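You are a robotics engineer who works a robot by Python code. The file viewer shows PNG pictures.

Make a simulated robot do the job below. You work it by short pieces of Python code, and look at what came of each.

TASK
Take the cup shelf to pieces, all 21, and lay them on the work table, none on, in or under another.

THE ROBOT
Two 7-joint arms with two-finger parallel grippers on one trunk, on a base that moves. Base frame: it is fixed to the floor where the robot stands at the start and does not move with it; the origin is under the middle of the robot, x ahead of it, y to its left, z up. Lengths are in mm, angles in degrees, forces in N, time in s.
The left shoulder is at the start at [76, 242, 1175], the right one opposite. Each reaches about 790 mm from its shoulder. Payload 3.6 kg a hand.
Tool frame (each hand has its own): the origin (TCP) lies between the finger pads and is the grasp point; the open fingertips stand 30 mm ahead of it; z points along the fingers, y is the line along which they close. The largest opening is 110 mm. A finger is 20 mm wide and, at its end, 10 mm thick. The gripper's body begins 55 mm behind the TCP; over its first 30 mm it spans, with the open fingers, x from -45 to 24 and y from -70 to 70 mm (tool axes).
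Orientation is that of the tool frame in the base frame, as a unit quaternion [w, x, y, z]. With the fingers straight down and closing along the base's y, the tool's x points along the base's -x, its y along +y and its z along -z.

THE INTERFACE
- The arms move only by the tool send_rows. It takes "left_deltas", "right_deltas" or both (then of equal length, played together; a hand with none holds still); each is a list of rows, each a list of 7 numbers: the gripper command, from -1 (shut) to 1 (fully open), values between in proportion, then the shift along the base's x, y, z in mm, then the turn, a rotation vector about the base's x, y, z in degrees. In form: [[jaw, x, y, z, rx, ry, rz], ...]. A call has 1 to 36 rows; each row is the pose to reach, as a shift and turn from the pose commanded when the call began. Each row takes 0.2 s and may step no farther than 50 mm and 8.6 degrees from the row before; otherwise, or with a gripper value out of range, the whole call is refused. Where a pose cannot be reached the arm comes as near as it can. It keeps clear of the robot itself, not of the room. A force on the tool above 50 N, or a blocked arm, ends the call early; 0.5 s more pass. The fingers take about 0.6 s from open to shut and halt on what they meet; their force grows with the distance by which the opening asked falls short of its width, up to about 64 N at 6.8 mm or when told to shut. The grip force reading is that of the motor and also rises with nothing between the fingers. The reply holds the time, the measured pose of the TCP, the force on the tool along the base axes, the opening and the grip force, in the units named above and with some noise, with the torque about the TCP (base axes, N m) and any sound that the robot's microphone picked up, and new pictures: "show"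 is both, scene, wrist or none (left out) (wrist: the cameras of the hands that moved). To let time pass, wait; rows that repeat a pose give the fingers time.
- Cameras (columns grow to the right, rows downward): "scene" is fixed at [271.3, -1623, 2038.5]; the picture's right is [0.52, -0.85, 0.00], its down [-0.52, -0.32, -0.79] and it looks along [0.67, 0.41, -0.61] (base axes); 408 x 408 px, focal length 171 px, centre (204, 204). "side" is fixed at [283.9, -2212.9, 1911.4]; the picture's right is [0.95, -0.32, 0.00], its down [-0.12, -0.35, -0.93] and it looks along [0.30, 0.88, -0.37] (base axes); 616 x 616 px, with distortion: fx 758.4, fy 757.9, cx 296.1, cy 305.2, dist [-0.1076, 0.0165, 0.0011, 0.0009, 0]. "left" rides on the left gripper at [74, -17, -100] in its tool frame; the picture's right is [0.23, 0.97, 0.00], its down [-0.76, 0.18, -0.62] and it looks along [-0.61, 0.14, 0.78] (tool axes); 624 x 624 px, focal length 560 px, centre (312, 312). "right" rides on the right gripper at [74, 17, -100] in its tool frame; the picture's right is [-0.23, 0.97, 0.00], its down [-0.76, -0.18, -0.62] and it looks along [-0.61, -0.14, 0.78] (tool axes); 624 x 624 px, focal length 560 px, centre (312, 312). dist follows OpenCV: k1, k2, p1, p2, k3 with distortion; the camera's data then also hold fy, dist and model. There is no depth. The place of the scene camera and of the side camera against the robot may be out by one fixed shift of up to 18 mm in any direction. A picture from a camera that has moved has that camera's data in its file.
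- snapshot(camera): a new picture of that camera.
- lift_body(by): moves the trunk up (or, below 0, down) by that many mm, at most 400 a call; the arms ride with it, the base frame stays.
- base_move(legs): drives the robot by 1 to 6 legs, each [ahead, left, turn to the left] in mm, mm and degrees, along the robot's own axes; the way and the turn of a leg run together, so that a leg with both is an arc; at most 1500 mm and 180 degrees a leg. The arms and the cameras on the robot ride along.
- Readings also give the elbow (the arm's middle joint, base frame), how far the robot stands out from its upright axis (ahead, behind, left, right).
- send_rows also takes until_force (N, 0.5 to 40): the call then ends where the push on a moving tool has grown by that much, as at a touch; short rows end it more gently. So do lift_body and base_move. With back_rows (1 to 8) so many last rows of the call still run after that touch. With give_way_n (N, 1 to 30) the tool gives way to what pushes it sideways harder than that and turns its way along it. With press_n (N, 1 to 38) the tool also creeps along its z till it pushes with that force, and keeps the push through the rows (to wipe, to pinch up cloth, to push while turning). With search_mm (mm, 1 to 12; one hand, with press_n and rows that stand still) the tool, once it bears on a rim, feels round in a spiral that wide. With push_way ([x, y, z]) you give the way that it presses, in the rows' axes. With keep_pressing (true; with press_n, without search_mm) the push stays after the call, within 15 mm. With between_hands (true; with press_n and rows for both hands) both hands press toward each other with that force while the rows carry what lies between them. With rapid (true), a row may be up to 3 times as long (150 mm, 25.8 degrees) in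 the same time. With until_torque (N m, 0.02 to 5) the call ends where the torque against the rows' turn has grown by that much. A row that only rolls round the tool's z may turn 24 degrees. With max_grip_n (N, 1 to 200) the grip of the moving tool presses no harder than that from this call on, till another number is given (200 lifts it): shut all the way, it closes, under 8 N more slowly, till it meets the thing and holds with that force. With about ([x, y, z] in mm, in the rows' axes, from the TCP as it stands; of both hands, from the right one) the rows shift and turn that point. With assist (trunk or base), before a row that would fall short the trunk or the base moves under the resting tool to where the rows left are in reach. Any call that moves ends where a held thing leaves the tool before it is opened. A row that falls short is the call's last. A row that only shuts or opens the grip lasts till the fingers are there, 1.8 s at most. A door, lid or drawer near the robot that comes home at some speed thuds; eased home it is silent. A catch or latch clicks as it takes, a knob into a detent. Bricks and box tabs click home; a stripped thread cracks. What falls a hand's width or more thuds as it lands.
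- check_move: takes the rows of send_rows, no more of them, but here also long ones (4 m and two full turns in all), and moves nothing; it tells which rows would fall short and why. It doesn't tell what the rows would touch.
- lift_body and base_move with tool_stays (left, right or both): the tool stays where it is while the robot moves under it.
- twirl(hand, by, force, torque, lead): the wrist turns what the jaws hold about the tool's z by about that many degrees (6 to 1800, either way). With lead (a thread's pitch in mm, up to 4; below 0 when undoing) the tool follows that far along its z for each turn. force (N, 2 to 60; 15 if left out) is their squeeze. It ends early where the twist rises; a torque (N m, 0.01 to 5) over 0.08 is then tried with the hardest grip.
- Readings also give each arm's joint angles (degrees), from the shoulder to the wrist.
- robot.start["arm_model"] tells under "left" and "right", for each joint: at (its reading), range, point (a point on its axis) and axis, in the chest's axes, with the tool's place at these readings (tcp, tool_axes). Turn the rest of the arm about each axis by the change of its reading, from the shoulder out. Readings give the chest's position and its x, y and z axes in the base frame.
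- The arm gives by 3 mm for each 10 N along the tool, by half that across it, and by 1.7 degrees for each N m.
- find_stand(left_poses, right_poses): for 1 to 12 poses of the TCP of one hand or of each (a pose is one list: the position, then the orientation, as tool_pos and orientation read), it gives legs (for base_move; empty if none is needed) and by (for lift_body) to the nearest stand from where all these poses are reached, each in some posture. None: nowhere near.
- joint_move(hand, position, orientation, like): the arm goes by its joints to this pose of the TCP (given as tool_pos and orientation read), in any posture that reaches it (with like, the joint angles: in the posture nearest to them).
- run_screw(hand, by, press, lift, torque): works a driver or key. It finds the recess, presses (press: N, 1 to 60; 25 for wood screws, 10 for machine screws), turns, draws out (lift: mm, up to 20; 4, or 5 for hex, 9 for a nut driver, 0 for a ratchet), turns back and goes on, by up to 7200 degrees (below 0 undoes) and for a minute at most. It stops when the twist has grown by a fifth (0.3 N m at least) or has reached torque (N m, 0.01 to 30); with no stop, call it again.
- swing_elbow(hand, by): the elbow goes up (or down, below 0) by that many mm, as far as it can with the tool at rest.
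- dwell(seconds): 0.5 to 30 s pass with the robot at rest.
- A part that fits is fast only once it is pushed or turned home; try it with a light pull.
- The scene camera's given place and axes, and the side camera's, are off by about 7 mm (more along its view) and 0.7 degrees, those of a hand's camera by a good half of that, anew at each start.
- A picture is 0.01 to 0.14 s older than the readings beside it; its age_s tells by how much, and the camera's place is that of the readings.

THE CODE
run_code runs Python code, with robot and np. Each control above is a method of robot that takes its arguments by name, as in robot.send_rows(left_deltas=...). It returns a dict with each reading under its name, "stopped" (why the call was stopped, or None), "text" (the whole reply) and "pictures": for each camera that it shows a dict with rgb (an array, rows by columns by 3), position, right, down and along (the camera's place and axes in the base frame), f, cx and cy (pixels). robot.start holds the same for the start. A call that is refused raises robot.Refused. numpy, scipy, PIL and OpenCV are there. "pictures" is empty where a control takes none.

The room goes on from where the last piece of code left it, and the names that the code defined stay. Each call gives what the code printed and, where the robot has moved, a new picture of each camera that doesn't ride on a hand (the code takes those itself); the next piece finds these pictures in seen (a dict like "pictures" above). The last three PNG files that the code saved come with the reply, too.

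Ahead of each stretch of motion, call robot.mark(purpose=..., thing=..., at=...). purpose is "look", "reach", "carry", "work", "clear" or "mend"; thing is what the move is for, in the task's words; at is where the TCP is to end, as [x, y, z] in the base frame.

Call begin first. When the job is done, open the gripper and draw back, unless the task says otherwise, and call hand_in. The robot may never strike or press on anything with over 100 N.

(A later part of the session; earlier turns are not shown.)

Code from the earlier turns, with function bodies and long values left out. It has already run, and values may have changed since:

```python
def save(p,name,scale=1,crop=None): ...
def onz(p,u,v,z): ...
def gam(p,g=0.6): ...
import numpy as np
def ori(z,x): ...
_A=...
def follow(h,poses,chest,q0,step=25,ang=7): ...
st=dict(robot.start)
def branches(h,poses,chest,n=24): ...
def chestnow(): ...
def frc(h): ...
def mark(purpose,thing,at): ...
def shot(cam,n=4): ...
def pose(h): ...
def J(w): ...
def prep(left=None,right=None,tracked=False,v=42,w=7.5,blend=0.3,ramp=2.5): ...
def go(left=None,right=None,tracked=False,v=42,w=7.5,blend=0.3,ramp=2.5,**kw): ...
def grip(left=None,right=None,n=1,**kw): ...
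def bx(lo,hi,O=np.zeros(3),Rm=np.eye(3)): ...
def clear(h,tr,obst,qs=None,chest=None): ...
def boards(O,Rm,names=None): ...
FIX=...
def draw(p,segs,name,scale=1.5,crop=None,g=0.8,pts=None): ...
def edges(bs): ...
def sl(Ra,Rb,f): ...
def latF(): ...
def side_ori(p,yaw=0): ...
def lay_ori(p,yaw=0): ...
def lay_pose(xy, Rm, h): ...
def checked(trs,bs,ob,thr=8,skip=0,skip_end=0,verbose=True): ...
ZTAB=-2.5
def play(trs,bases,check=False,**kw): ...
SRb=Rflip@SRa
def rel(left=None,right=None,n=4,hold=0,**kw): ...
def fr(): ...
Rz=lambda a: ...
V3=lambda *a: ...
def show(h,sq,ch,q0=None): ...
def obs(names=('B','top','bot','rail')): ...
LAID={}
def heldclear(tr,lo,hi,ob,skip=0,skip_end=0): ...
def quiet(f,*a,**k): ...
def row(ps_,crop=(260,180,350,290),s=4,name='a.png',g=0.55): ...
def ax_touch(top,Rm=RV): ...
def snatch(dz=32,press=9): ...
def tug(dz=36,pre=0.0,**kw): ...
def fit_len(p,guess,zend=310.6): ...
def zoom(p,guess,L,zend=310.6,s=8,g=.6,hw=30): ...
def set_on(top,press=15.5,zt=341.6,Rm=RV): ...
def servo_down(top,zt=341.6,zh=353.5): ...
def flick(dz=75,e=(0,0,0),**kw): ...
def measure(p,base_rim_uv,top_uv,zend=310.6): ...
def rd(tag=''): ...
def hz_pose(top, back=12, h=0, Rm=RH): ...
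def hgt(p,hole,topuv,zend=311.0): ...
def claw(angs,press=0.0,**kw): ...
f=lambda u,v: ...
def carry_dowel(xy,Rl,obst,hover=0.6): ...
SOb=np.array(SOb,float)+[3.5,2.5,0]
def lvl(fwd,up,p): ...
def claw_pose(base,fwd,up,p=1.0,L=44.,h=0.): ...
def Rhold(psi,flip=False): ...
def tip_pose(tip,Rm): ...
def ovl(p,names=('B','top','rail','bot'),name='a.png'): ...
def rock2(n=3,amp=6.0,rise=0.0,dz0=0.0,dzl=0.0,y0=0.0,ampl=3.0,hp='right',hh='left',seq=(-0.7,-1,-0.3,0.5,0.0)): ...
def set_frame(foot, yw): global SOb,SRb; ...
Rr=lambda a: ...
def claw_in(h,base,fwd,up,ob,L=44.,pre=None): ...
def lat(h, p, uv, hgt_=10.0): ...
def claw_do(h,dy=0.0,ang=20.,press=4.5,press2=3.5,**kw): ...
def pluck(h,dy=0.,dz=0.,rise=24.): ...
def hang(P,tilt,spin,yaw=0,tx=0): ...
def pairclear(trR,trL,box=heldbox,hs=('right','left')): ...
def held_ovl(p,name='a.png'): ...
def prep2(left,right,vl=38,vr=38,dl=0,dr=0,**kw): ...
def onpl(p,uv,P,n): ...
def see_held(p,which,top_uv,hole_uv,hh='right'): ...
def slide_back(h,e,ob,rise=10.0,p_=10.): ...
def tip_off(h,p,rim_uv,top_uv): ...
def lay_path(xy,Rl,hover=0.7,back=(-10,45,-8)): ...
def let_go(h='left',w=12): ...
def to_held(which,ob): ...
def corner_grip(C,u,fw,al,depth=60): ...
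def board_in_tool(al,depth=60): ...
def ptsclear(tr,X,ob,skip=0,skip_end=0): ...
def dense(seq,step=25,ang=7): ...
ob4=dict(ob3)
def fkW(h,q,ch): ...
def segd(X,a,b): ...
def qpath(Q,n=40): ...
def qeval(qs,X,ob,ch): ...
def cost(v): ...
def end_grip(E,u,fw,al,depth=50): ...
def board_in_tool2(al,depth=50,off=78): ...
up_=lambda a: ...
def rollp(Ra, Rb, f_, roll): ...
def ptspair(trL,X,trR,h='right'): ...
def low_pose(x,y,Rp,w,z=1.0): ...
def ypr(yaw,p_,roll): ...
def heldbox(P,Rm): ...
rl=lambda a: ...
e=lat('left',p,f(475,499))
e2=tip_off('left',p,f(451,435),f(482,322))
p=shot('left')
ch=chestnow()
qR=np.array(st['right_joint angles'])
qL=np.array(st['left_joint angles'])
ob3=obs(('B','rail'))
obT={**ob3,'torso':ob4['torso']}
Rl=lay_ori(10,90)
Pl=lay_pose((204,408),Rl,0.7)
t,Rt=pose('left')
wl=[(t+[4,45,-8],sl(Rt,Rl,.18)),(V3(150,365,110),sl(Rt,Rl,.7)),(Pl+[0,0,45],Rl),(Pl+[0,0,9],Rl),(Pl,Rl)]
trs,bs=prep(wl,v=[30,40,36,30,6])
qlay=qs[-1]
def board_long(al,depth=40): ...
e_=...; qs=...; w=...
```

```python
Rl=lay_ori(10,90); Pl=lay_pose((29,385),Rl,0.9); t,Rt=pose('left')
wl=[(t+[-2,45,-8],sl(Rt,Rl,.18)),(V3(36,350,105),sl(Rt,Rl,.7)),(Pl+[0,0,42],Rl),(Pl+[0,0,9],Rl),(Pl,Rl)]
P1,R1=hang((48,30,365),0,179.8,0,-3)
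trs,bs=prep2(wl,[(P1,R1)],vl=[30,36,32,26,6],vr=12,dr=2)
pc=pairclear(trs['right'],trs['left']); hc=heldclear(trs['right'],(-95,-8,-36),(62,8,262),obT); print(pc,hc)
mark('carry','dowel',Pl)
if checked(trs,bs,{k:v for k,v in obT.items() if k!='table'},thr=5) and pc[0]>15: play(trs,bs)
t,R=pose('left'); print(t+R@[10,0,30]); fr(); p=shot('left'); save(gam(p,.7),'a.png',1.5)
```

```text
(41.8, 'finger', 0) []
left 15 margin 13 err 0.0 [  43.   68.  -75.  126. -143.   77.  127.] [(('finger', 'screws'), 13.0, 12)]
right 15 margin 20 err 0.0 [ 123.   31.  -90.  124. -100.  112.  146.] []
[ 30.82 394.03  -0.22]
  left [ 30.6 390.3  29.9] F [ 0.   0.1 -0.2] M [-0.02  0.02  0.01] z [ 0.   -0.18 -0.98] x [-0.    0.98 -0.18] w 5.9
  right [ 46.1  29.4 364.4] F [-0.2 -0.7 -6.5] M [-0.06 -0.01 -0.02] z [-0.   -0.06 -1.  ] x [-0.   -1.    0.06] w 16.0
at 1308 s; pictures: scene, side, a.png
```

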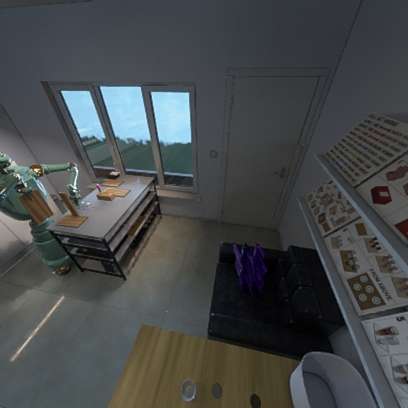

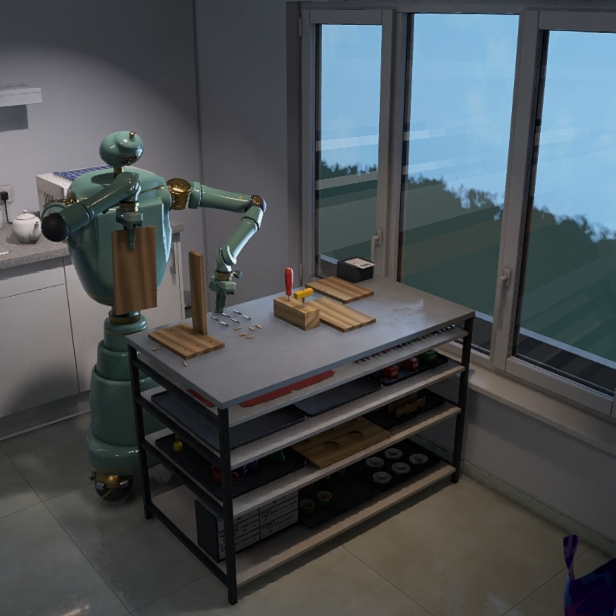

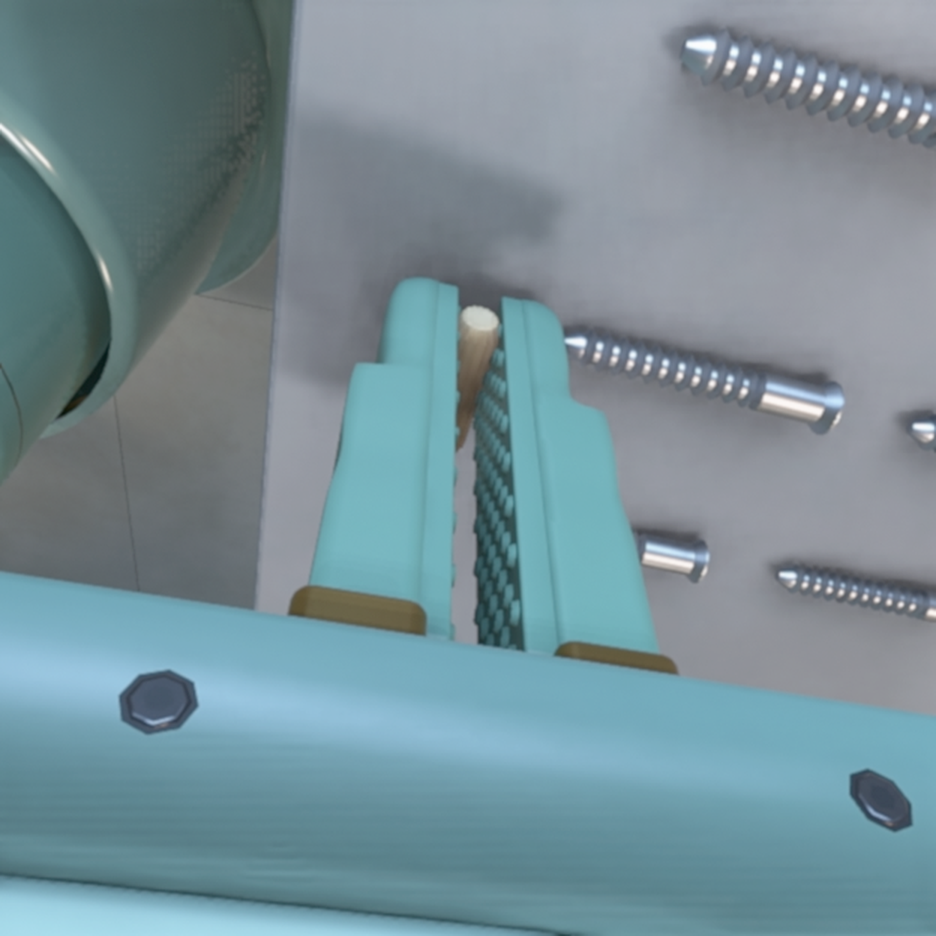

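```python
print('edge',onz(p,*f(277,310),ZTAB).round(1),'screw tip',onz(p,*f(566,343),1).round(1))
al=5
tR,RR_=pose('right'); E=tR+RR_@V3(-94.5,0,112); u1=RR_[:,0]; f1=RR_[:,2]
Pg,Rg=end_grip(E,u1,f1,al,40); Ph=Pg-Rg[:,2]*68; print(Pg,Ph)
quiet(rel,left=[0,0,-2.2],n=1); print(frc('left'))
t,Rt=let_go(); mark('reach','shelf',Pg)
wl=[(t+[0,0,9],Rt,J(15)),(t+[0,-4,55],Rt,J(22)),(t*.35+Ph*.65+[0,22,0],sl(Rt,Rg,.6),J(36)),(Ph,Rg,J(38))]
trs,bs=prep(wl,v=[12,35,40,30],ramp=1.5)
pc=pairclear([(tR,RR_,-1)],trs['left']); print(pc)
if checked(trs,bs,{k:v for k,v in ob3.items() if k not in('table',)},thr=8,skip=2) and pc[0]>8: play(trs,bs)
LAID['dowel8']=bx([26,362,-3],[36,396,6])
pl=shot('left'); held_ovl(pl); fr()
```

```text
edge [ -2.5 379.2  -2.5] screw tip [ 47.5 387.9   1. ]
[ 45.87 109.12 247.58] [ 46.07 177.08 249.85]
[ 0.25 -0.2   0.9 ]
(29.2, 'finger', 14)
left 15 margin 11 err 0.0 [ 35.  55. -56. 129. -55.  33.  92.] [(('body', 'rail'), 30.9, 12), (('finger', 'screws'), 36.4, 0)]
  left [ 45.9 179.7 249.4] F [ 0.7 -0.6  0.7] M [ 0.02 -0.02  0.  ] z [-0.   -1.   -0.04] x [ 0.01  0.04 -1.  ] w 37.9
  right [ 46.1  29.4 364.4] F [ 0.1 -0.4 -5.6] M [-0.04  0.01  0.01] z [-0.   -0.06 -1.  ] x [-0.   -1.    0.06] w 16.0
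at 1313 s; pictures: scene, side, a.png
```

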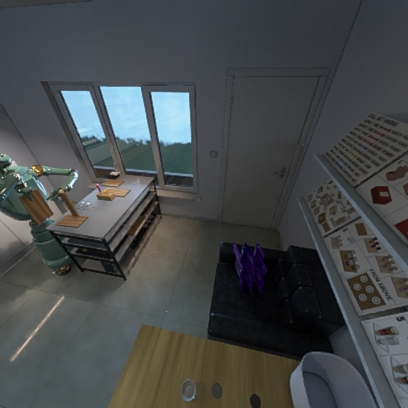

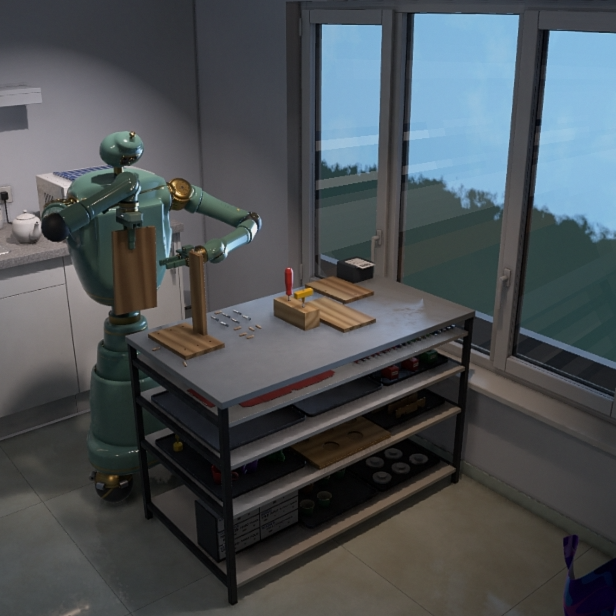

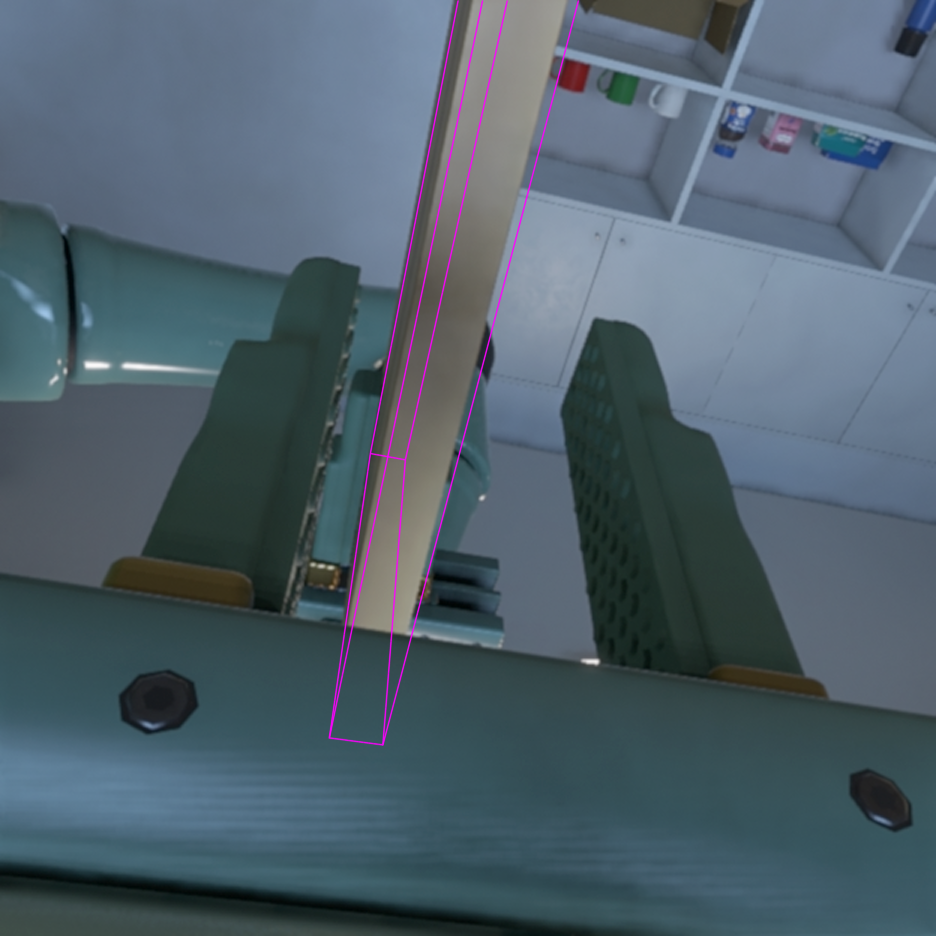

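```python
E=E+[-1.7,1.5,0]; Pg,Rg=end_grip(E,u1,f1,al,40); mark('reach','shelf',Pg)
trs,bs=prep([(Pg-Rg[:,2]*35,Rg,J(34)),(Pg,Rg,J(26))],v=[20,18],ramp=1.5)
if checked(trs,bs,ob3,thr=8):
    play(trs,bs); grip(left=-1,n=1); fr()
    tL,RL=pose('left'); SIN=dict(u=RL.T@u1,f=RL.T@f1,E=RL.T@(E-tL)); print(SIN)
    pl=shot('left'); held_ovl(pl)
```

```text
left 6 margin 15 err 0.0 [ 59.  47. -85. 127. -34.  12.  83.] [(('body', 'rail'), 27.5, 1)]
  left [ 45.8 110.2 246.6] F [0.9 2.3 0.1] M [-0.32 -0.01  0.06] z [-0.01 -1.   -0.03] x [-0.01  0.03 -1.  ] w 15.5
  right [ 45.9  29.2 364.6] F [-1.4 -2.2 -4.7] M [0.15 0.14 0.03] z [-0.01 -0.06 -1.  ] x [-0.   -1.    0.06] w 16.0
{'u': array([-0.08, -0.  ,  1.  ]), 'f': array([1.  , 0.01, 0.08]), 'E': array([ -0.41,  -1.24, -10.96])}
at 1316 s; pictures: scene, side, a.png
```

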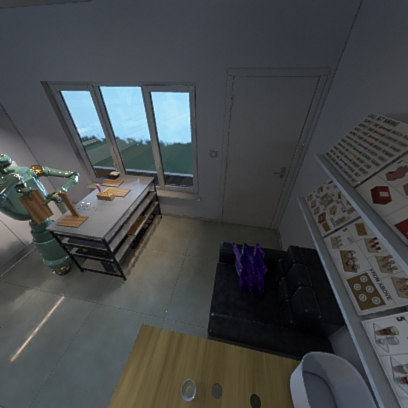

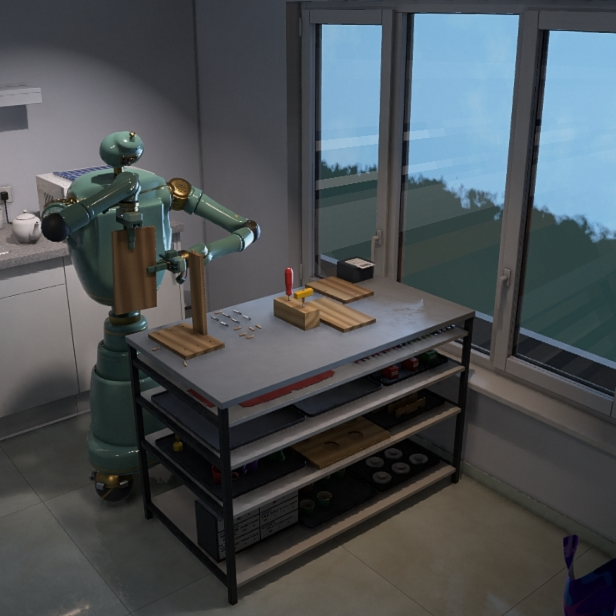

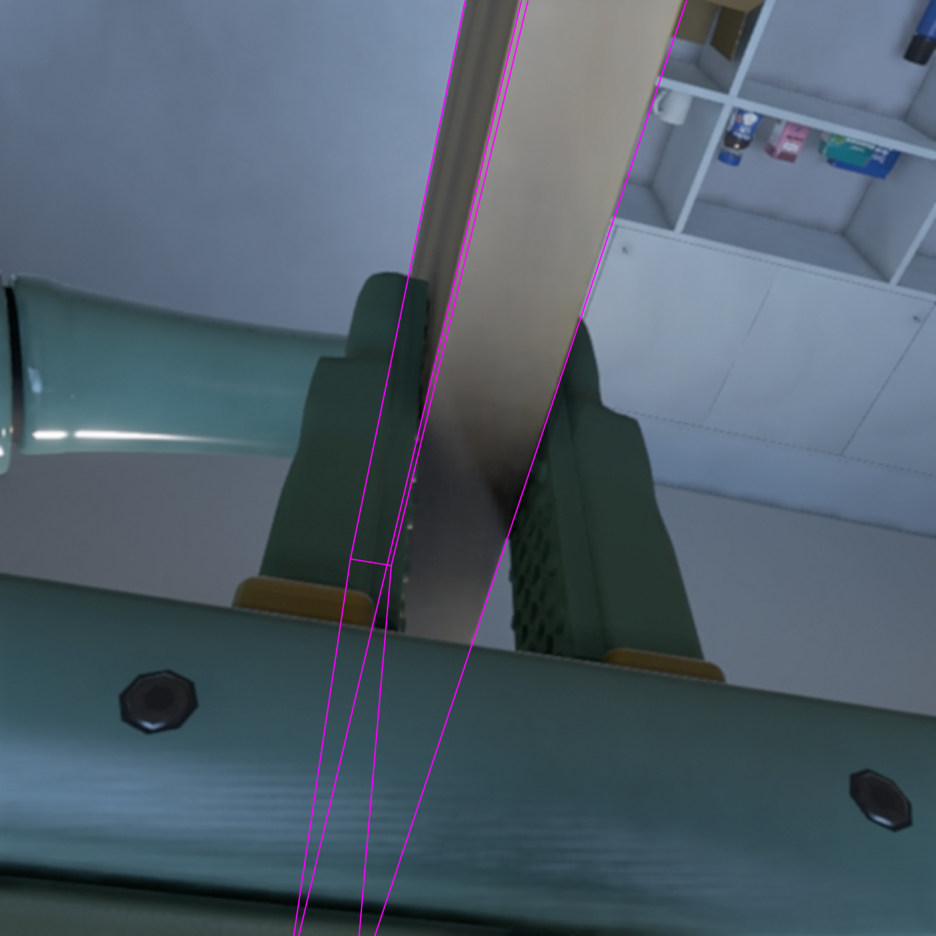

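```python
tR,RR_=pose('right'); mark('clear','shelf',tR-RR_[:,2]*85)
grip(right=J(32),n=1)
trs,bs=prep(right=[(tR-RR_[:,2]*42,RR_,J(34)),(tR-RR_[:,2]*84,RR_,J(36))],v=32,ramp=1.5)
if checked(trs,bs,ob3,thr=8): play(trs,bs)
fr(); p2=shot('left'); tL,RL=pose('left')
def s2box(P,Rm): return (P+Rm@(SIN['E']*[1,0,1]+SIN['u']*78),Rm@np.c_[SIN['u'],SIN['f'],np.cross(SIN['u'],SIN['f'])],V3(78,149.5,8))
draw(p2,edges([s2box(tL,RL)]),'a.png')
X=board_long(5,41); Ply,Rly=end_grip(V3(-50,638,6),V3(1,0,0),V3(0,-1,0),5,41); print(Ply,ypr(-5,0,90)[:,0],Rly[:,0])
ob3=obs(('B','rail')); obT={**ob3,'torso':ob4['torso']}
wl=[(V3(44,235,245),ypr(-84,3,178)),(V3(28,390,228),ypr(-62,5,162)),(V3(-14,540,165),ypr(-32,5,128)),(V3(-38,624,66),ypr(-9,1,96)),(Ply+[0,0,20],Rly)]
def rpress(p_,yw=2.0): return Rz(yw)@ori([0,np.cos(np.radians(p_)),-np.sin(np.radians(p_))],[0,-np.sin(np.radians(p_)),-np.cos(np.radians(p_))])
cr=boards(SOb,SRb)['rail'][0]+[-1.5,2.5,0]; print(cr,boards(SOb,SRb)['rail'][2])
Rp_=rpress(47); Pp=V3(cr[0],cr[1]-6,13.5)-Rp_@V3(10,0,30); Pph=Pp-Rp_[:,2]*52+[0,0,12]
tR,RR_=pose('right')
wr=[(V3(110,25,430),sl(RR_,Rp_,.15),J(44)),(V3(168,70,260),sl(RR_,Rp_,.65),J(70)),(Pph,Rp_,J(88))]
trs,bs=prep2(wl,wr,vl=[34,40,40,32,14],vr=[22,34,30],dr=2,w=6.8)
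print(checked(trs,bs,obT,thr=8),ptsclear(trs['left'],X,obT)[:5],ptspair(trs['left'],X,trs['right']))
```

```text
right 5 margin 20 err 0.0 [132.  29. -86. 115. -95. 122. 136.] []
  left [ 44.9 110.7 244.3] F [-0.4 -0.6  0.5] M [ 0.39 -0.01  0.02] z [-0.   -1.   -0.04] x [-0.01  0.04 -1.  ] w 15.5
  right [ 47.5  32.5 449.5] F [-0.6  0.4  0.7] M [-0.03  0.    0.02] z [-0.01 -0.05 -1.  ] x [ 0.   -1.    0.05] w 35.9
[-39.04 637.04   6.  ] [-0.09 -1.    0.  ] [-0.09 -1.    0.  ]
[176.08 210.7  162.08] [  7.75 150.    34.75]
left 26 margin 10 err 0.0 [-11.  74. -69.  83.  47. 104.  49.] [(('finger', 'table'), 18.6, 25), (('body', 'rail'), 30.0, 0), (('body', 'torso'), 55.4, 6)]
right 26 margin 26 err 0.0 [  65.   25.  -81.   90. -108.   56.  126.] [(('finger', 'rail'), 18.2, 18), (('body', 'rail'), 46.7, 18), (('finger', 'B'), 51.5, 18)]
True [('table', (18.7, 25)), ('A', (30.8, 25)), ('rail', (32.8, 7)), ('screws', (34.4, 21)), ('dowel8', (52.3, 17))] (16.8, 2)
at 1318 s; pictures: scene, side, a.png
```

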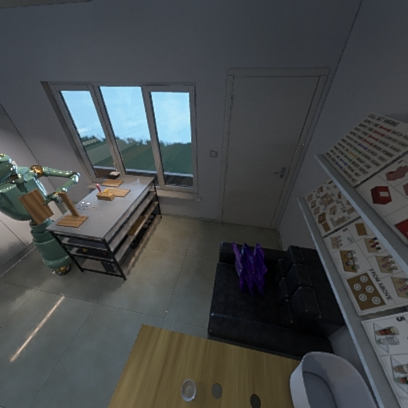

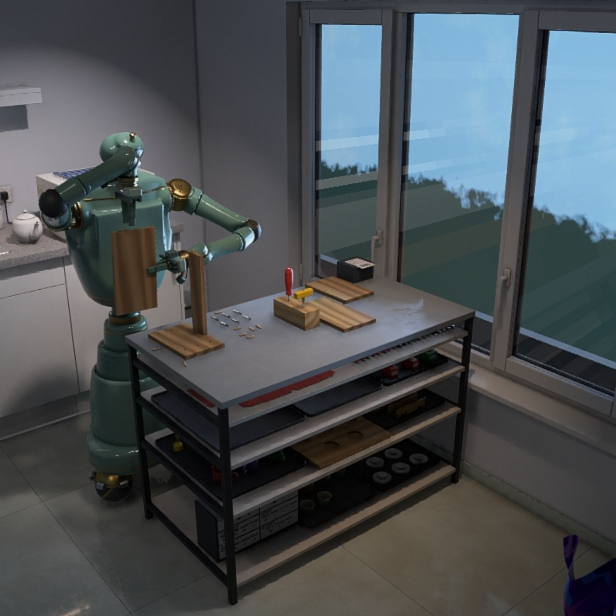

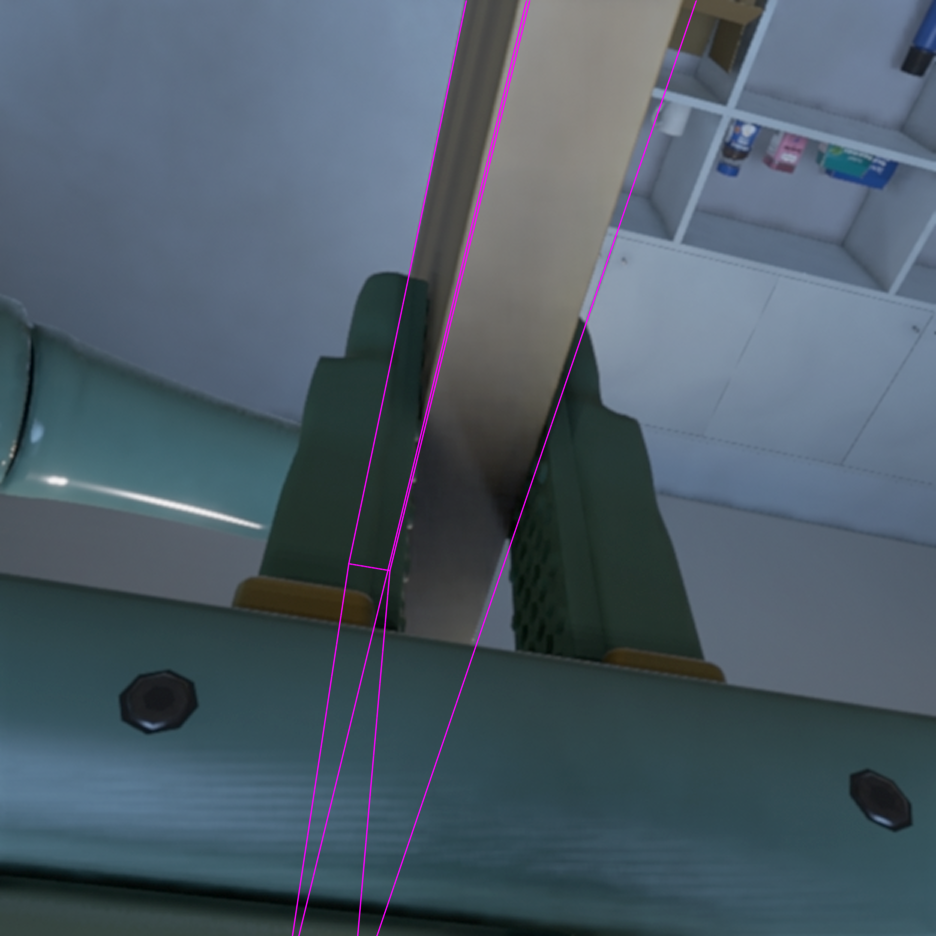

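```python
Ply,Rly=end_grip(V3(-52,638,6),V3(1,0,0),V3(0,-1,0),5,41)
wl=[(V3(42,235,243),ypr(-85,2,178)),(V3(26,392,228),ypr(-63,5,162)),(V3(-14,540,165),ypr(-32,5,128)),(V3(-40,624,68),ypr(-9,1,96)),(Ply+[0,0,20],Rly)]
wr=[(V3(110,25,440),sl(RR_,Rp_,.15),J(44)),(V3(168,70,260),sl(RR_,Rp_,.65),J(70)),(Pph,Rp_,J(88))]
trs,bs=prep2(wl,wr,vl=[34,40,40,32,14],vr=[22,34,30],dr=2,w=6.8)
pc=ptsclear(trs['left'],X,obT); pp=ptspair(trs['left'],X,trs['right']); print(pc[:4],pp)
mark('carry','shelf',Ply)
if checked(trs,bs,obT,thr=8) and pp[0]>14 and pc[0][1][0]>12: play(trs,bs)
fr(); pl=shot('left'); draw(pl,edges([FIX['table'],LAID['S1'],LAID['A']]),'a.png'); pr=shot('right'); ovl(pr,('B','rail'),'b.png')
```

```text
[('table', (18.7, 25)), ('A', (30.8, 25)), ('screws', (35.4, 22)), ('rail', (37.3, 7))] (16.7, 2)
left 26 margin 11 err 0.0 [-12.  74. -69.  83.  47. 105.  49.] [(('finger', 'table'), 19.6, 25), (('body', 'rail'), 30.0, 0), (('body', 'torso'), 55.1, 6)]
right 26 margin 26 err 0.0 [  65.   25.  -81.   90. -108.   56.  126.] [(('finger', 'rail'), 18.2, 18), (('body', 'rail'), 46.7, 18), (('finger', 'B'), 51.5, 18)]
  left [-38.1 639.7  27.6] F [ 0.4 -0.9  0. ] M [-0.    0.37  0.  ] z [ 1.   -0.08 -0.01] x [-0.08 -1.   -0.01] w 15.5
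  right [178.1 154.7  92.4] F [ 0.6 -0.5 -0.7] M [0.03 0.01 0.01] z [-0.03  0.68 -0.73] x [ 0.03 -0.73 -0.68] w 87.8
at 1325 s; pictures: scene, side, a.png, b.png
```

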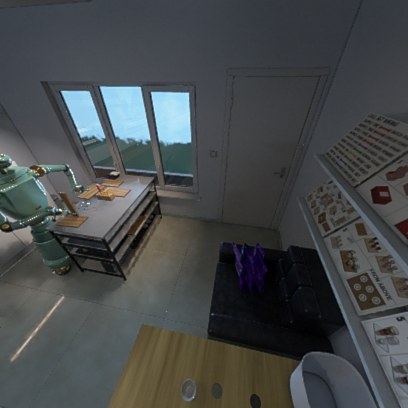

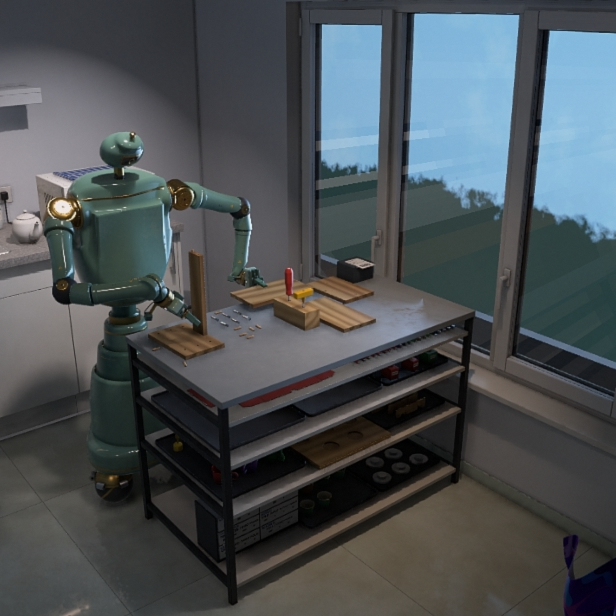

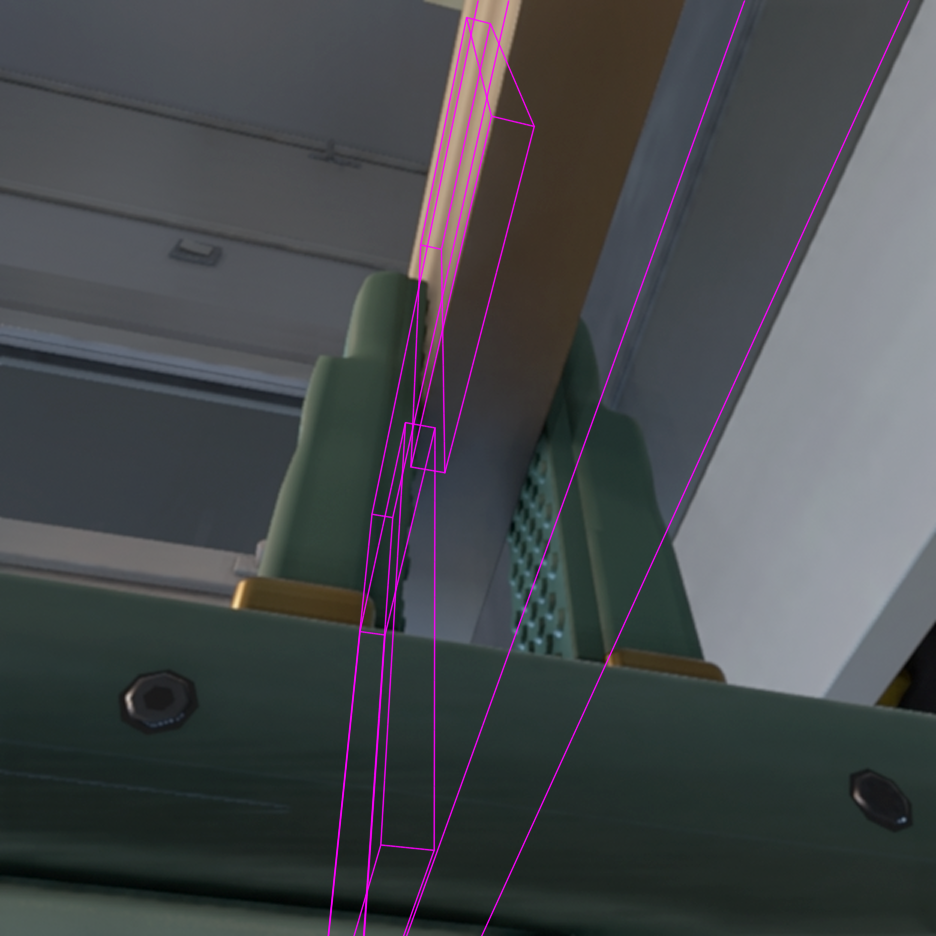

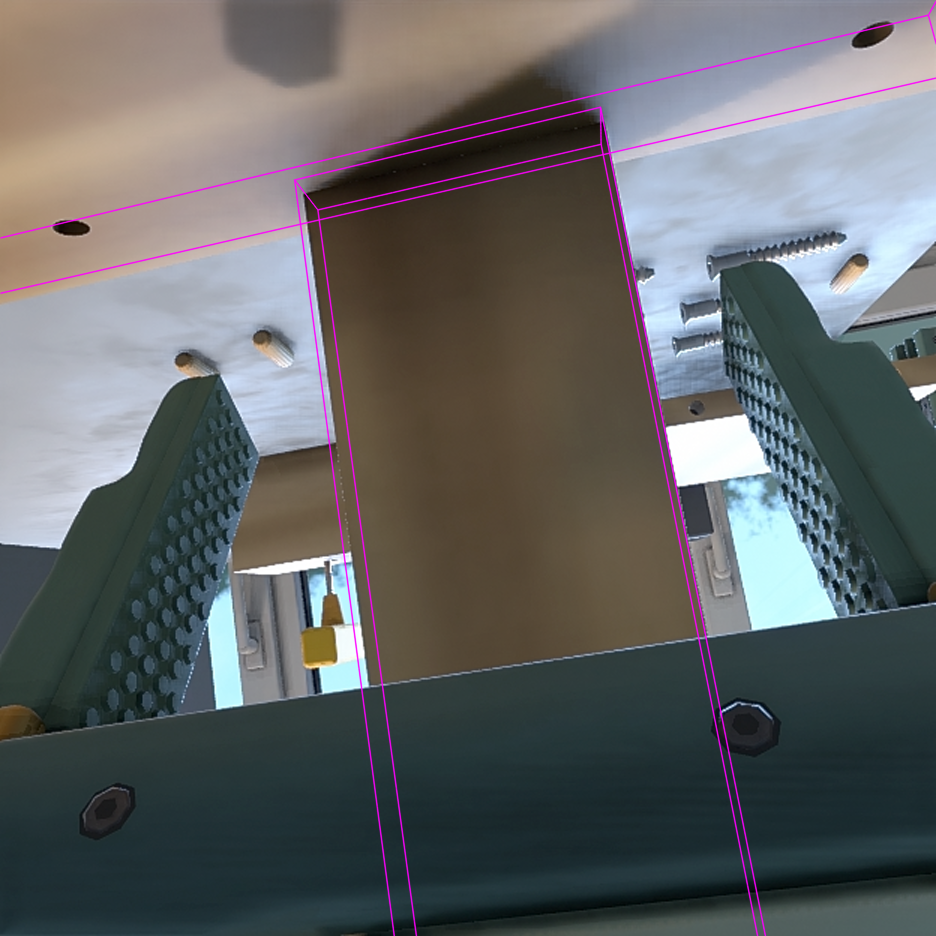

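```python
t,R=pose('left'); mark('carry','shelf',V3(t[0]-3,t[1],6))
r=go([(t+[-3,-1,-11],R),(t+[-3,-1,-27],R)],v=[4,2.6],ramp=1,until_force=5.0); fr()
pl=shot('left'); draw(pl,edges([FIX['table']]),'a.png')
a_=onz(pr,*f(305,194),13.5); b_=onz(pr,*f(604,124),13.5); print('rail front foot',a_.round(1),b_.round(1),np.linalg.norm(a_-b_))
```

```text
STOP: stopped in row 11 (left hand): the force on the tool changed by as much as was asked; the commanded pose now lies on the row's line, as far along as the tool got
  left [-43.1 637.2   4.4] F [-1.5 -1.4  2.9] M [0.01 0.02 0.09] z [ 1.   -0.09  0.  ] x [-0.09 -1.   -0.  ] w 15.5
  right [177.6 154.4  92.5] F [ 0.4  1.2 -0.2] M [0.   0.01 0.02] z [-0.03  0.68 -0.73] x [ 0.03 -0.73 -0.68] w 87.8
rail front foot [211.8 206.   13.5] [142.5 203.7  13.5] 69.33426767542291
at 1327 s; pictures: scene, side, a.png
```

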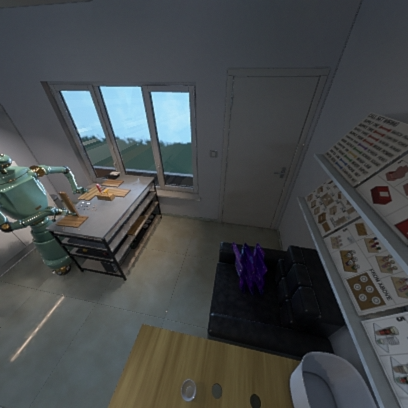

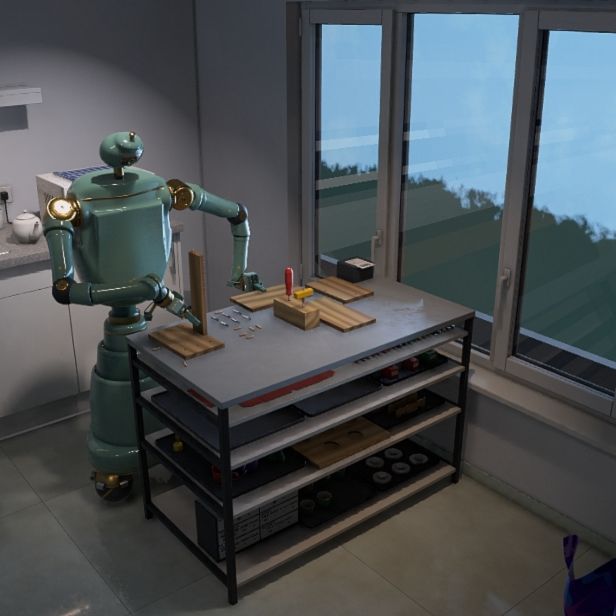

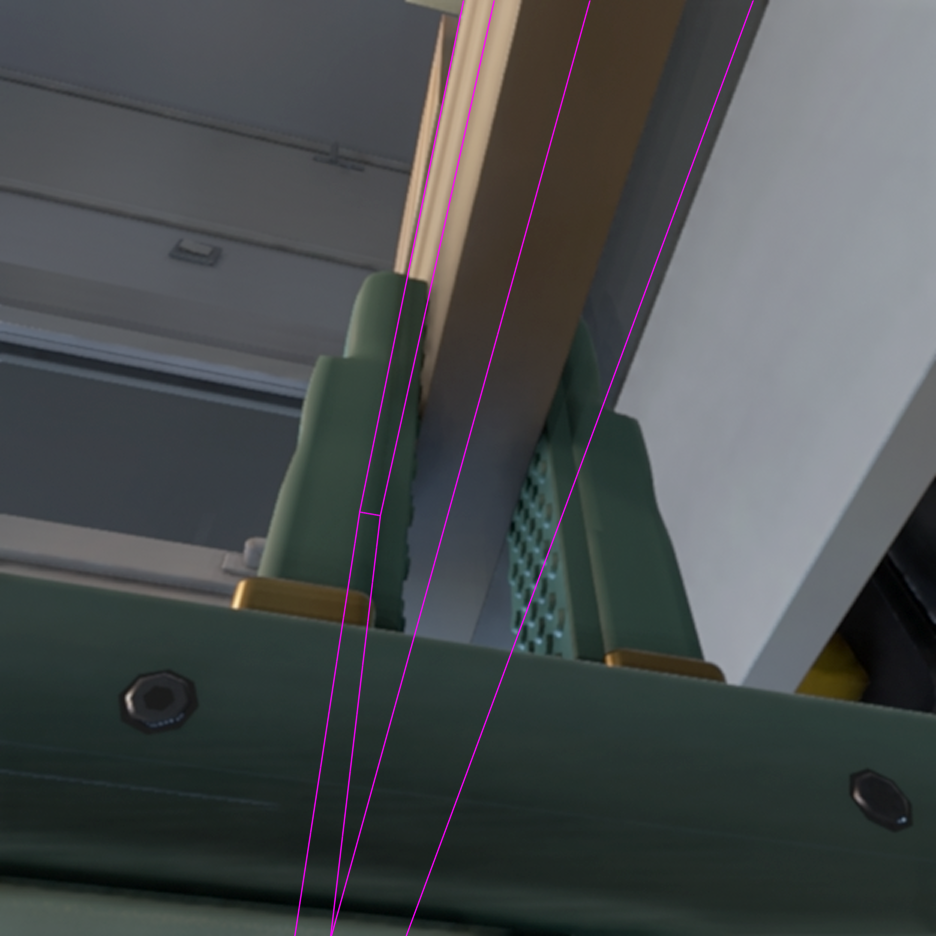

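```python
t,R=pose('left'); Eb=t+R@(SIN['E']*[1,0,1]); print('edge mid',Eb.round(1),(R@SIN['u']).round(3))
mark('clear','shelf',t+[-52,0,0]); grip(left=J(24),n=1)
t,R=pose('left'); Rq=ypr(0,6,90); tipP=lambda x: V3(x,Eb[1],25.5)-Rq@V3(0,0,30)
wl=[(t+[-26,0,0.5],R,J(28)),(t+[-53,0,2],sl(R,Rq,.3),J(28)),(tipP(-66),Rq,J(28))]
trs,bs=prep(wl,v=[16,18,12],ramp=1.5,blend=0.2)
S2=(V3(Eb[0]+78,Eb[1],4.7),np.eye(3),V3(78,149.5,8)); print(clear('left',trs['left'][3:],{'S2':S2}))
if checked(trs,bs,ob3,thr=3): play(trs,bs)
fr(); pl=shot('left'); draw(pl,edges([S2]),'a.png')
```

```text
edge mid [-53.2 638.9   5.9] [1. 0. 0.]
[(('finger', 'S2'), 7.9, 0)]
left 7 margin 43 err 0.0 [-23.  77. -67.  90.  50. 109.  43.] [(('finger', 'table'), 17.9, 0)]
  left [-95.9 639.8  28. ] F [-0.5  0.4 -0.2] M [-0.03  0.01 -0.01] z [ 0.99 -0.01 -0.11] x [-0.01 -1.   -0.01] w 28.0
  right [177.8 154.5  92.5] F [ 0.2 -0.2  0.1] M [ 0.   -0.02  0.  ] z [-0.03  0.68 -0.73] x [ 0.03 -0.73 -0.68] w 87.8
at 1331 s; pictures: scene, side, a.png
```

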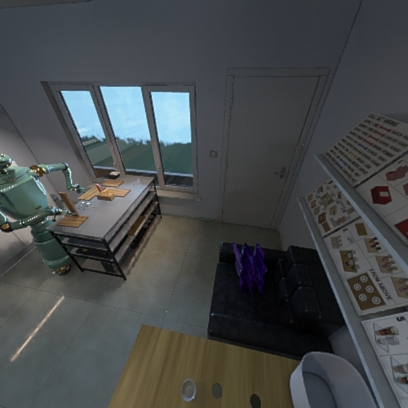

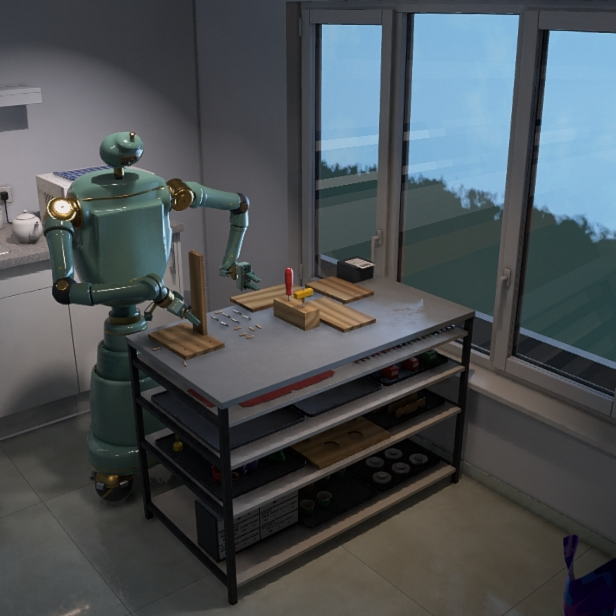

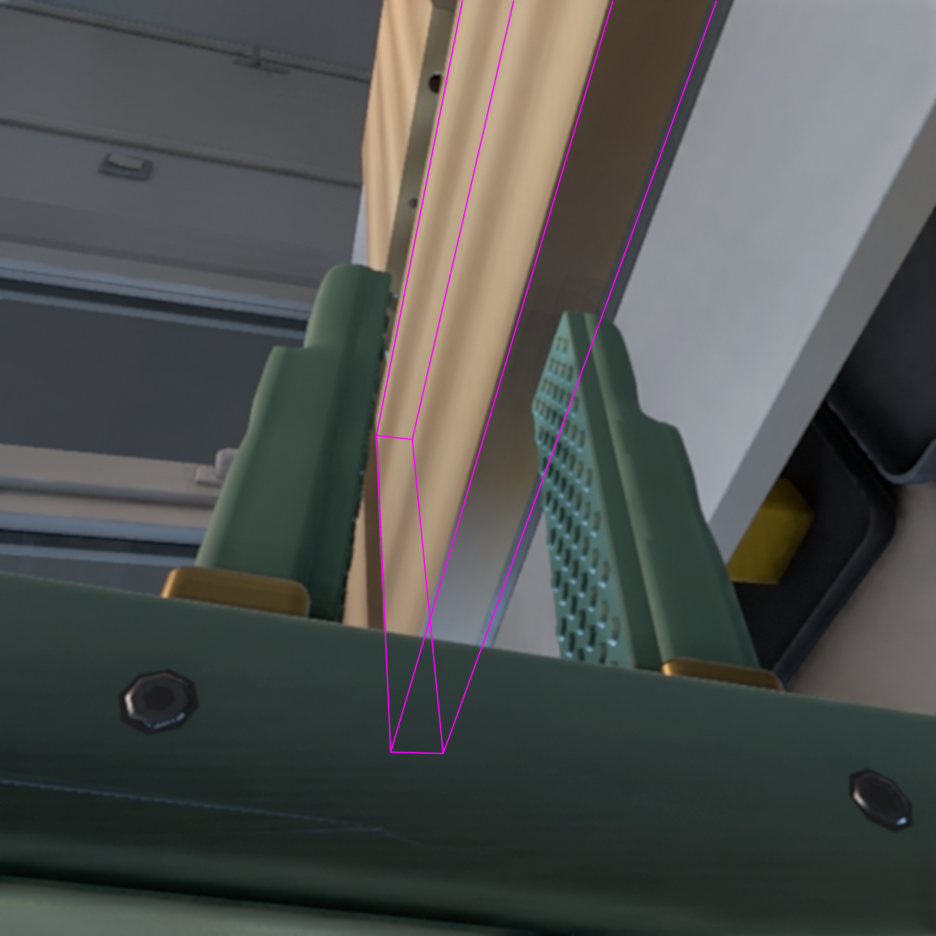

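```python
mark('work','shelf',tipP(8))
trs,bs=prep([(tipP(-48)+[0,0,.5],Rq,J(28)),(tipP(-4)+[0,0,.8],Rq,J(28)),(tipP(8)+[0,0,.8],Rq,J(28))],v=[7,14,7],ramp=1.5,blend=0.1)
if checked(trs,bs,ob3,thr=2): play(trs,bs)
fr(); pl=shot('left'); t,R=pose('left'); S2=(V3(t[0]+28.3+78,Eb[1],4.7),np.eye(3),V3(78,149.5,8)); draw(pl,edges([S2]),'a.png'); print(S2[0])
LAID['S2']=S2; ob3=obs(('B','rail')); obT={**ob3,'torso':ob4['torso']}
Rs=side_ori(0,2.0); Pr=V3(175.3,213+8+30-14.3,162); Prh=Pr-Rs[:,2]*52
wl=[(t+[-16,0,16],R,J(30)),(V3(-15,590,110),ypr(-14,10,76),J(44)),(V3(70,450,175),ypr(-48,8,40),J(66)),(V3(158,335,170),ypr(-80,2,8),J(86)),(Prh,Rs,J(92))]
trs,bs=prep(wl,v=[18,38,42,42,26],ramp=1.5)
print(checked(trs,bs,obT,thr=8,skip=2))
```

```text
left 10 margin 50 err 0.0 [-13.  78. -66.  92.  59.  95.  49.] [(('finger', 'table'), 3.1, 8)]
  left [-18.7 641.2  29.8] F [-1.8 -0.3  1.8] M [ 0.    0.   -0.03] z [ 0.99  0.01 -0.1 ] x [ 0.01 -1.    0.  ] w 27.7
  right [177.7 154.5  92.7] F [-0.4  1.1  0.4] M [ 0.02 -0.01  0.02] z [-0.03  0.68 -0.73] x [ 0.03 -0.73 -0.68] w 87.8
[ 86.07 638.95   4.7 ]
left 19 margin 0 err 67.8 [  99.   39. -147.   87.   25.   82.  172.] [(('finger', 'S2'), 28.1, 0), (('body', 'driver'), 30.6, 15), (('finger', 'table'), 40.2, 0), (('arm', 'driver'), 42.0, 14)]
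left hand would fall short: row 16, 17, 18, 19 (row 16: joint 3, 7 at its end (1 is at the shoulder); short by 10.0 mm and 3.0 degrees; another posture of the arm reaches the last pose; with assist the robot looks for a place from which the rows are in reach)
False
at 1333 s; pictures: scene, side, a.png
```

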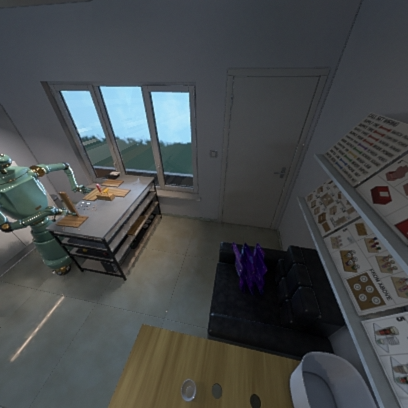

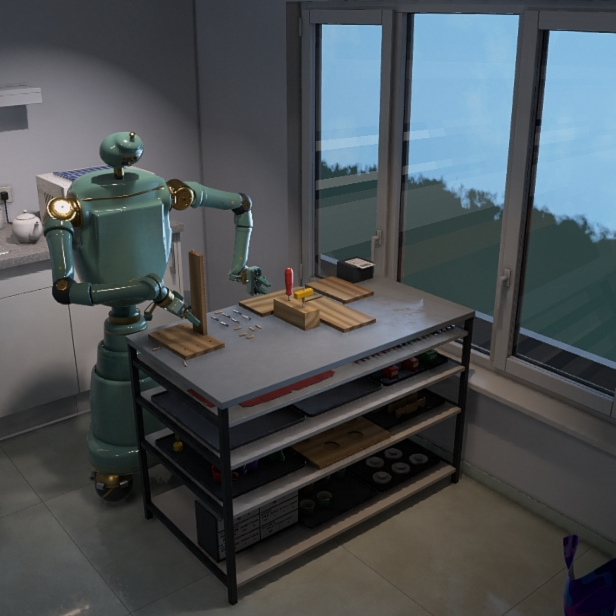

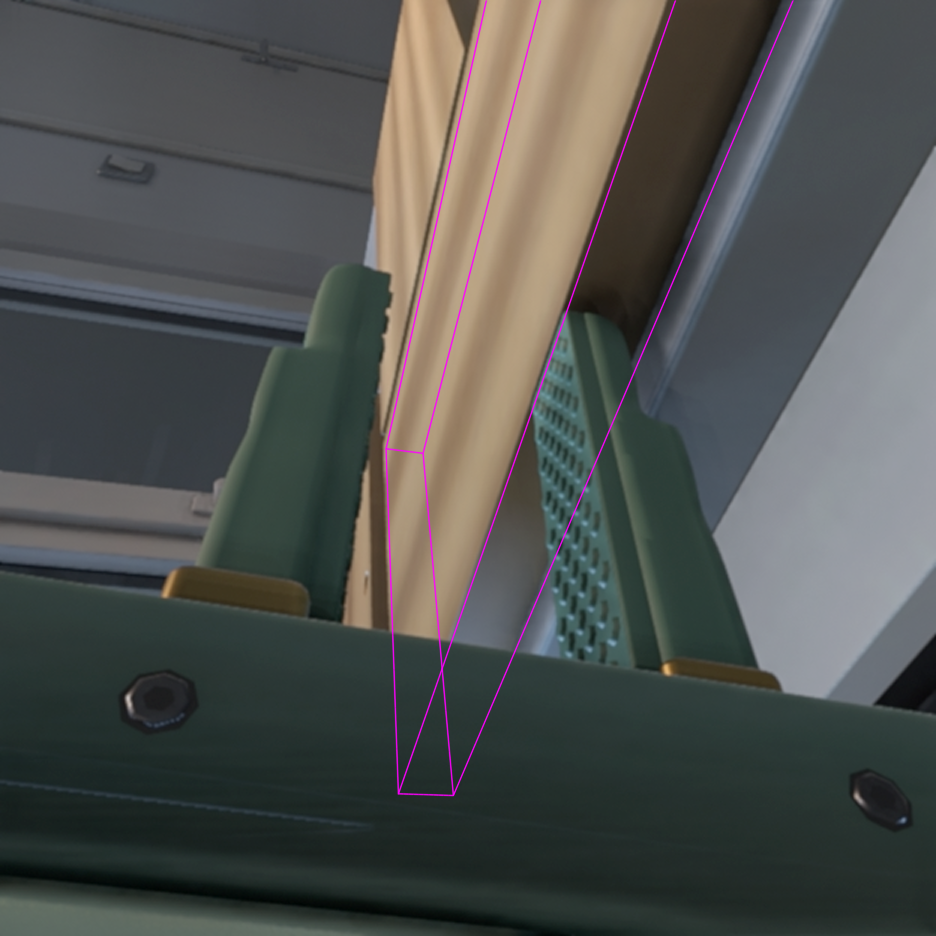

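```python
ch=chestnow(); qL=np.array(st['left_joint angles']); qR=np.array(st['right_joint angles']); t,R=pose('left')
def railseq(roll):
    Rs=ypr(-88,0,roll)
    return [(Prh,Rs),(Pr,Rs),(Pr+[0,0,40],Rs),(V3(190,190,330),ypr(-50,0,roll)),(V3(150,220,300),ypr(-45,45,roll)),(V3(110,235,270),ypr(-30,89.9,roll)),(V3(150,275,120),ypr(0,89.9,roll)),(V3(170,279,28),ypr(0,89.9,roll))]
print('camera down')
ret=[(t+[-16,0,16],R),(V3(-15,590,110),ypr(-14,10,104)),(V3(70,450,185),ypr(-48,8,140)),(V3(158,335,175),ypr(-80,2,172))]
q=show('left',ret+railseq(180),ch,qL)
print('camera up')
ret2=[(t+[-16,0,16],R),(V3(-15,590,130),ypr(-14,10,130)),(V3(40,490,200),ypr(-40,8,200)),(V3(100,400,200),ypr(-62,5,275)),(V3(158,335,175),ypr(-80,2,340))]
q=show('left',ret2+railseq(0),ch,qL)
```

```text
camera down
   [-36. 641.  47.] [ -8.  82. -75.  95.  59. 101.  46.] 49 0.0
   [-15. 590. 110.] [ -7.  96. -74. 112.  55.  89.  34.] 32 0.0
   [ 70. 450. 185.] [  6.  98. -56. 122.  38.  51.  32.] 22 0.0
   [158. 335. 175.] [ 35.  62. -55.  96. -32.  60.  60.] 25 0.0
   [173. 289. 162.] [ 41.  51. -58.  87. -41.  69.  53.] 51 0.0
   [175. 237. 162.] [ 43.  46. -60.  89. -41.  60.  58.] 55 0.0
   [175. 237. 202.] [ 46.  49. -60.  95. -40.  56.  64.] 49 0.0
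   [190. 190. 330.] [ 69.  54. -79. 131.  -9. -30.  94.] 13 0.0
   [150. 220. 300.] [ 98.  52. -90. 137.  78. -67.  68.] 6 0.0
   [110. 235. 270.] [ 110.   33.  -98.  119.  131. -102.   86.] 9 0.0
   [150. 275. 120.] [ 86.  37. -98. 109. 105. -94. 102.] 25 0.0
   [170. 279.  28.] [ 70.  34. -92.  96.  93. -91.  92.] 38 0.0
camera up
   [-36. 641.  47.] [ -8.  82. -75.  95.  59. 101.  46.] 49 0.0
   [-15. 590. 130.] [ -7. 100. -75. 115.  55.  90.   8.] 29 0.0
   [ 40. 490. 200.] [  9. 107. -69. 125.  44.  63. -40.] 19 0.0
   [100. 400. 200.] [ 20.  87. -55. 117.  10.  44. -71.] 20 0.0
   [158. 335. 175.] [  29.   60.  -47.   96.  -38.   61. -104.] 29 0.0
   [173. 289. 162.] [  34.   47.  -45.   87.  -52.   72. -122.] 50 0.0
   [175. 237. 162.] [  34.   41.  -46.   89.  -56.   65. -115.] 53 0.0
   [175. 237. 202.] [  35.   44.  -44.   95.  -56.   62. -108.] 49 0.0
   [190. 190. 330.] [ 86.  54. -99. 131. -23. -35. -63.] 13 0.0
   [150. 220. 300.] [ 116.   50. -109.  137.   73.  -55. -108.] 6 0.0
   [110. 235. 270.] [ 111.   33.  -99.  119.  131. -100.  -95.] 9 0.0
   [150. 275. 120.] [ 84.  38. -95. 109. 105. -97. -77.] 25 0.0
   [170. 279.  28.] [ 68.  34. -89.  95.  92. -93. -88.] 38 0.0
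at 1333 s; pictures: none, as the robot has not moved
```

```python
Rs=ypr(-88,0,180); Pr=V3(175.3,213+8+30-14.3,162); Prh=Pr-Rs[:,2]*50; t,R=pose('left')
wl=[(t+[-16,0,18],R,J(30)),(V3(-18,590,120),ypr(-14,10,104),J(44)),(V3(60,445,190),ypr(-48,8,140),J(66)),(V3(150,330,175),ypr(-79,2,172),J(86)),(Prh,Rs,J(92))]
trs,bs=prep(wl,v=[18,38,42,42,24],ramp=1.5); mark('reach','rail',Pr)
if checked(trs,bs,obT,thr=8,skip=2): play(trs,bs)
fr(); pl=shot('left'); ovl(pl,('B','rail')); ps=shot('side'); save(gam(ps,.8),'b.png',3,crop=(110,200,430,420))
```

```text
left 22 margin 21 err 0.0 [ 43.  51. -61.  87. -39.  68.  52.] [(('finger', 'S2'), 28.4, 0), (('body', 'driver'), 33.0, 19), (('finger', 'table'), 39.4, 0), (('finger', 'rail'), 42.0, 19)]
  left [173.8 285.3 160.8] F [1.  0.2 0.4] M [ 0.02 -0.02  0.02] z [ 0.03 -1.   -0.01] x [ 0.01  0.01 -1.  ] w 91.3
  right [178.  154.5  92.6] F [-0.8 -0.   0.5] M [ 0.01 -0.01 -0.02] z [-0.03  0.68 -0.73] x [ 0.03 -0.73 -0.68] w 87.8
at 1338 s; pictures: scene, side, a.png, b.png
```

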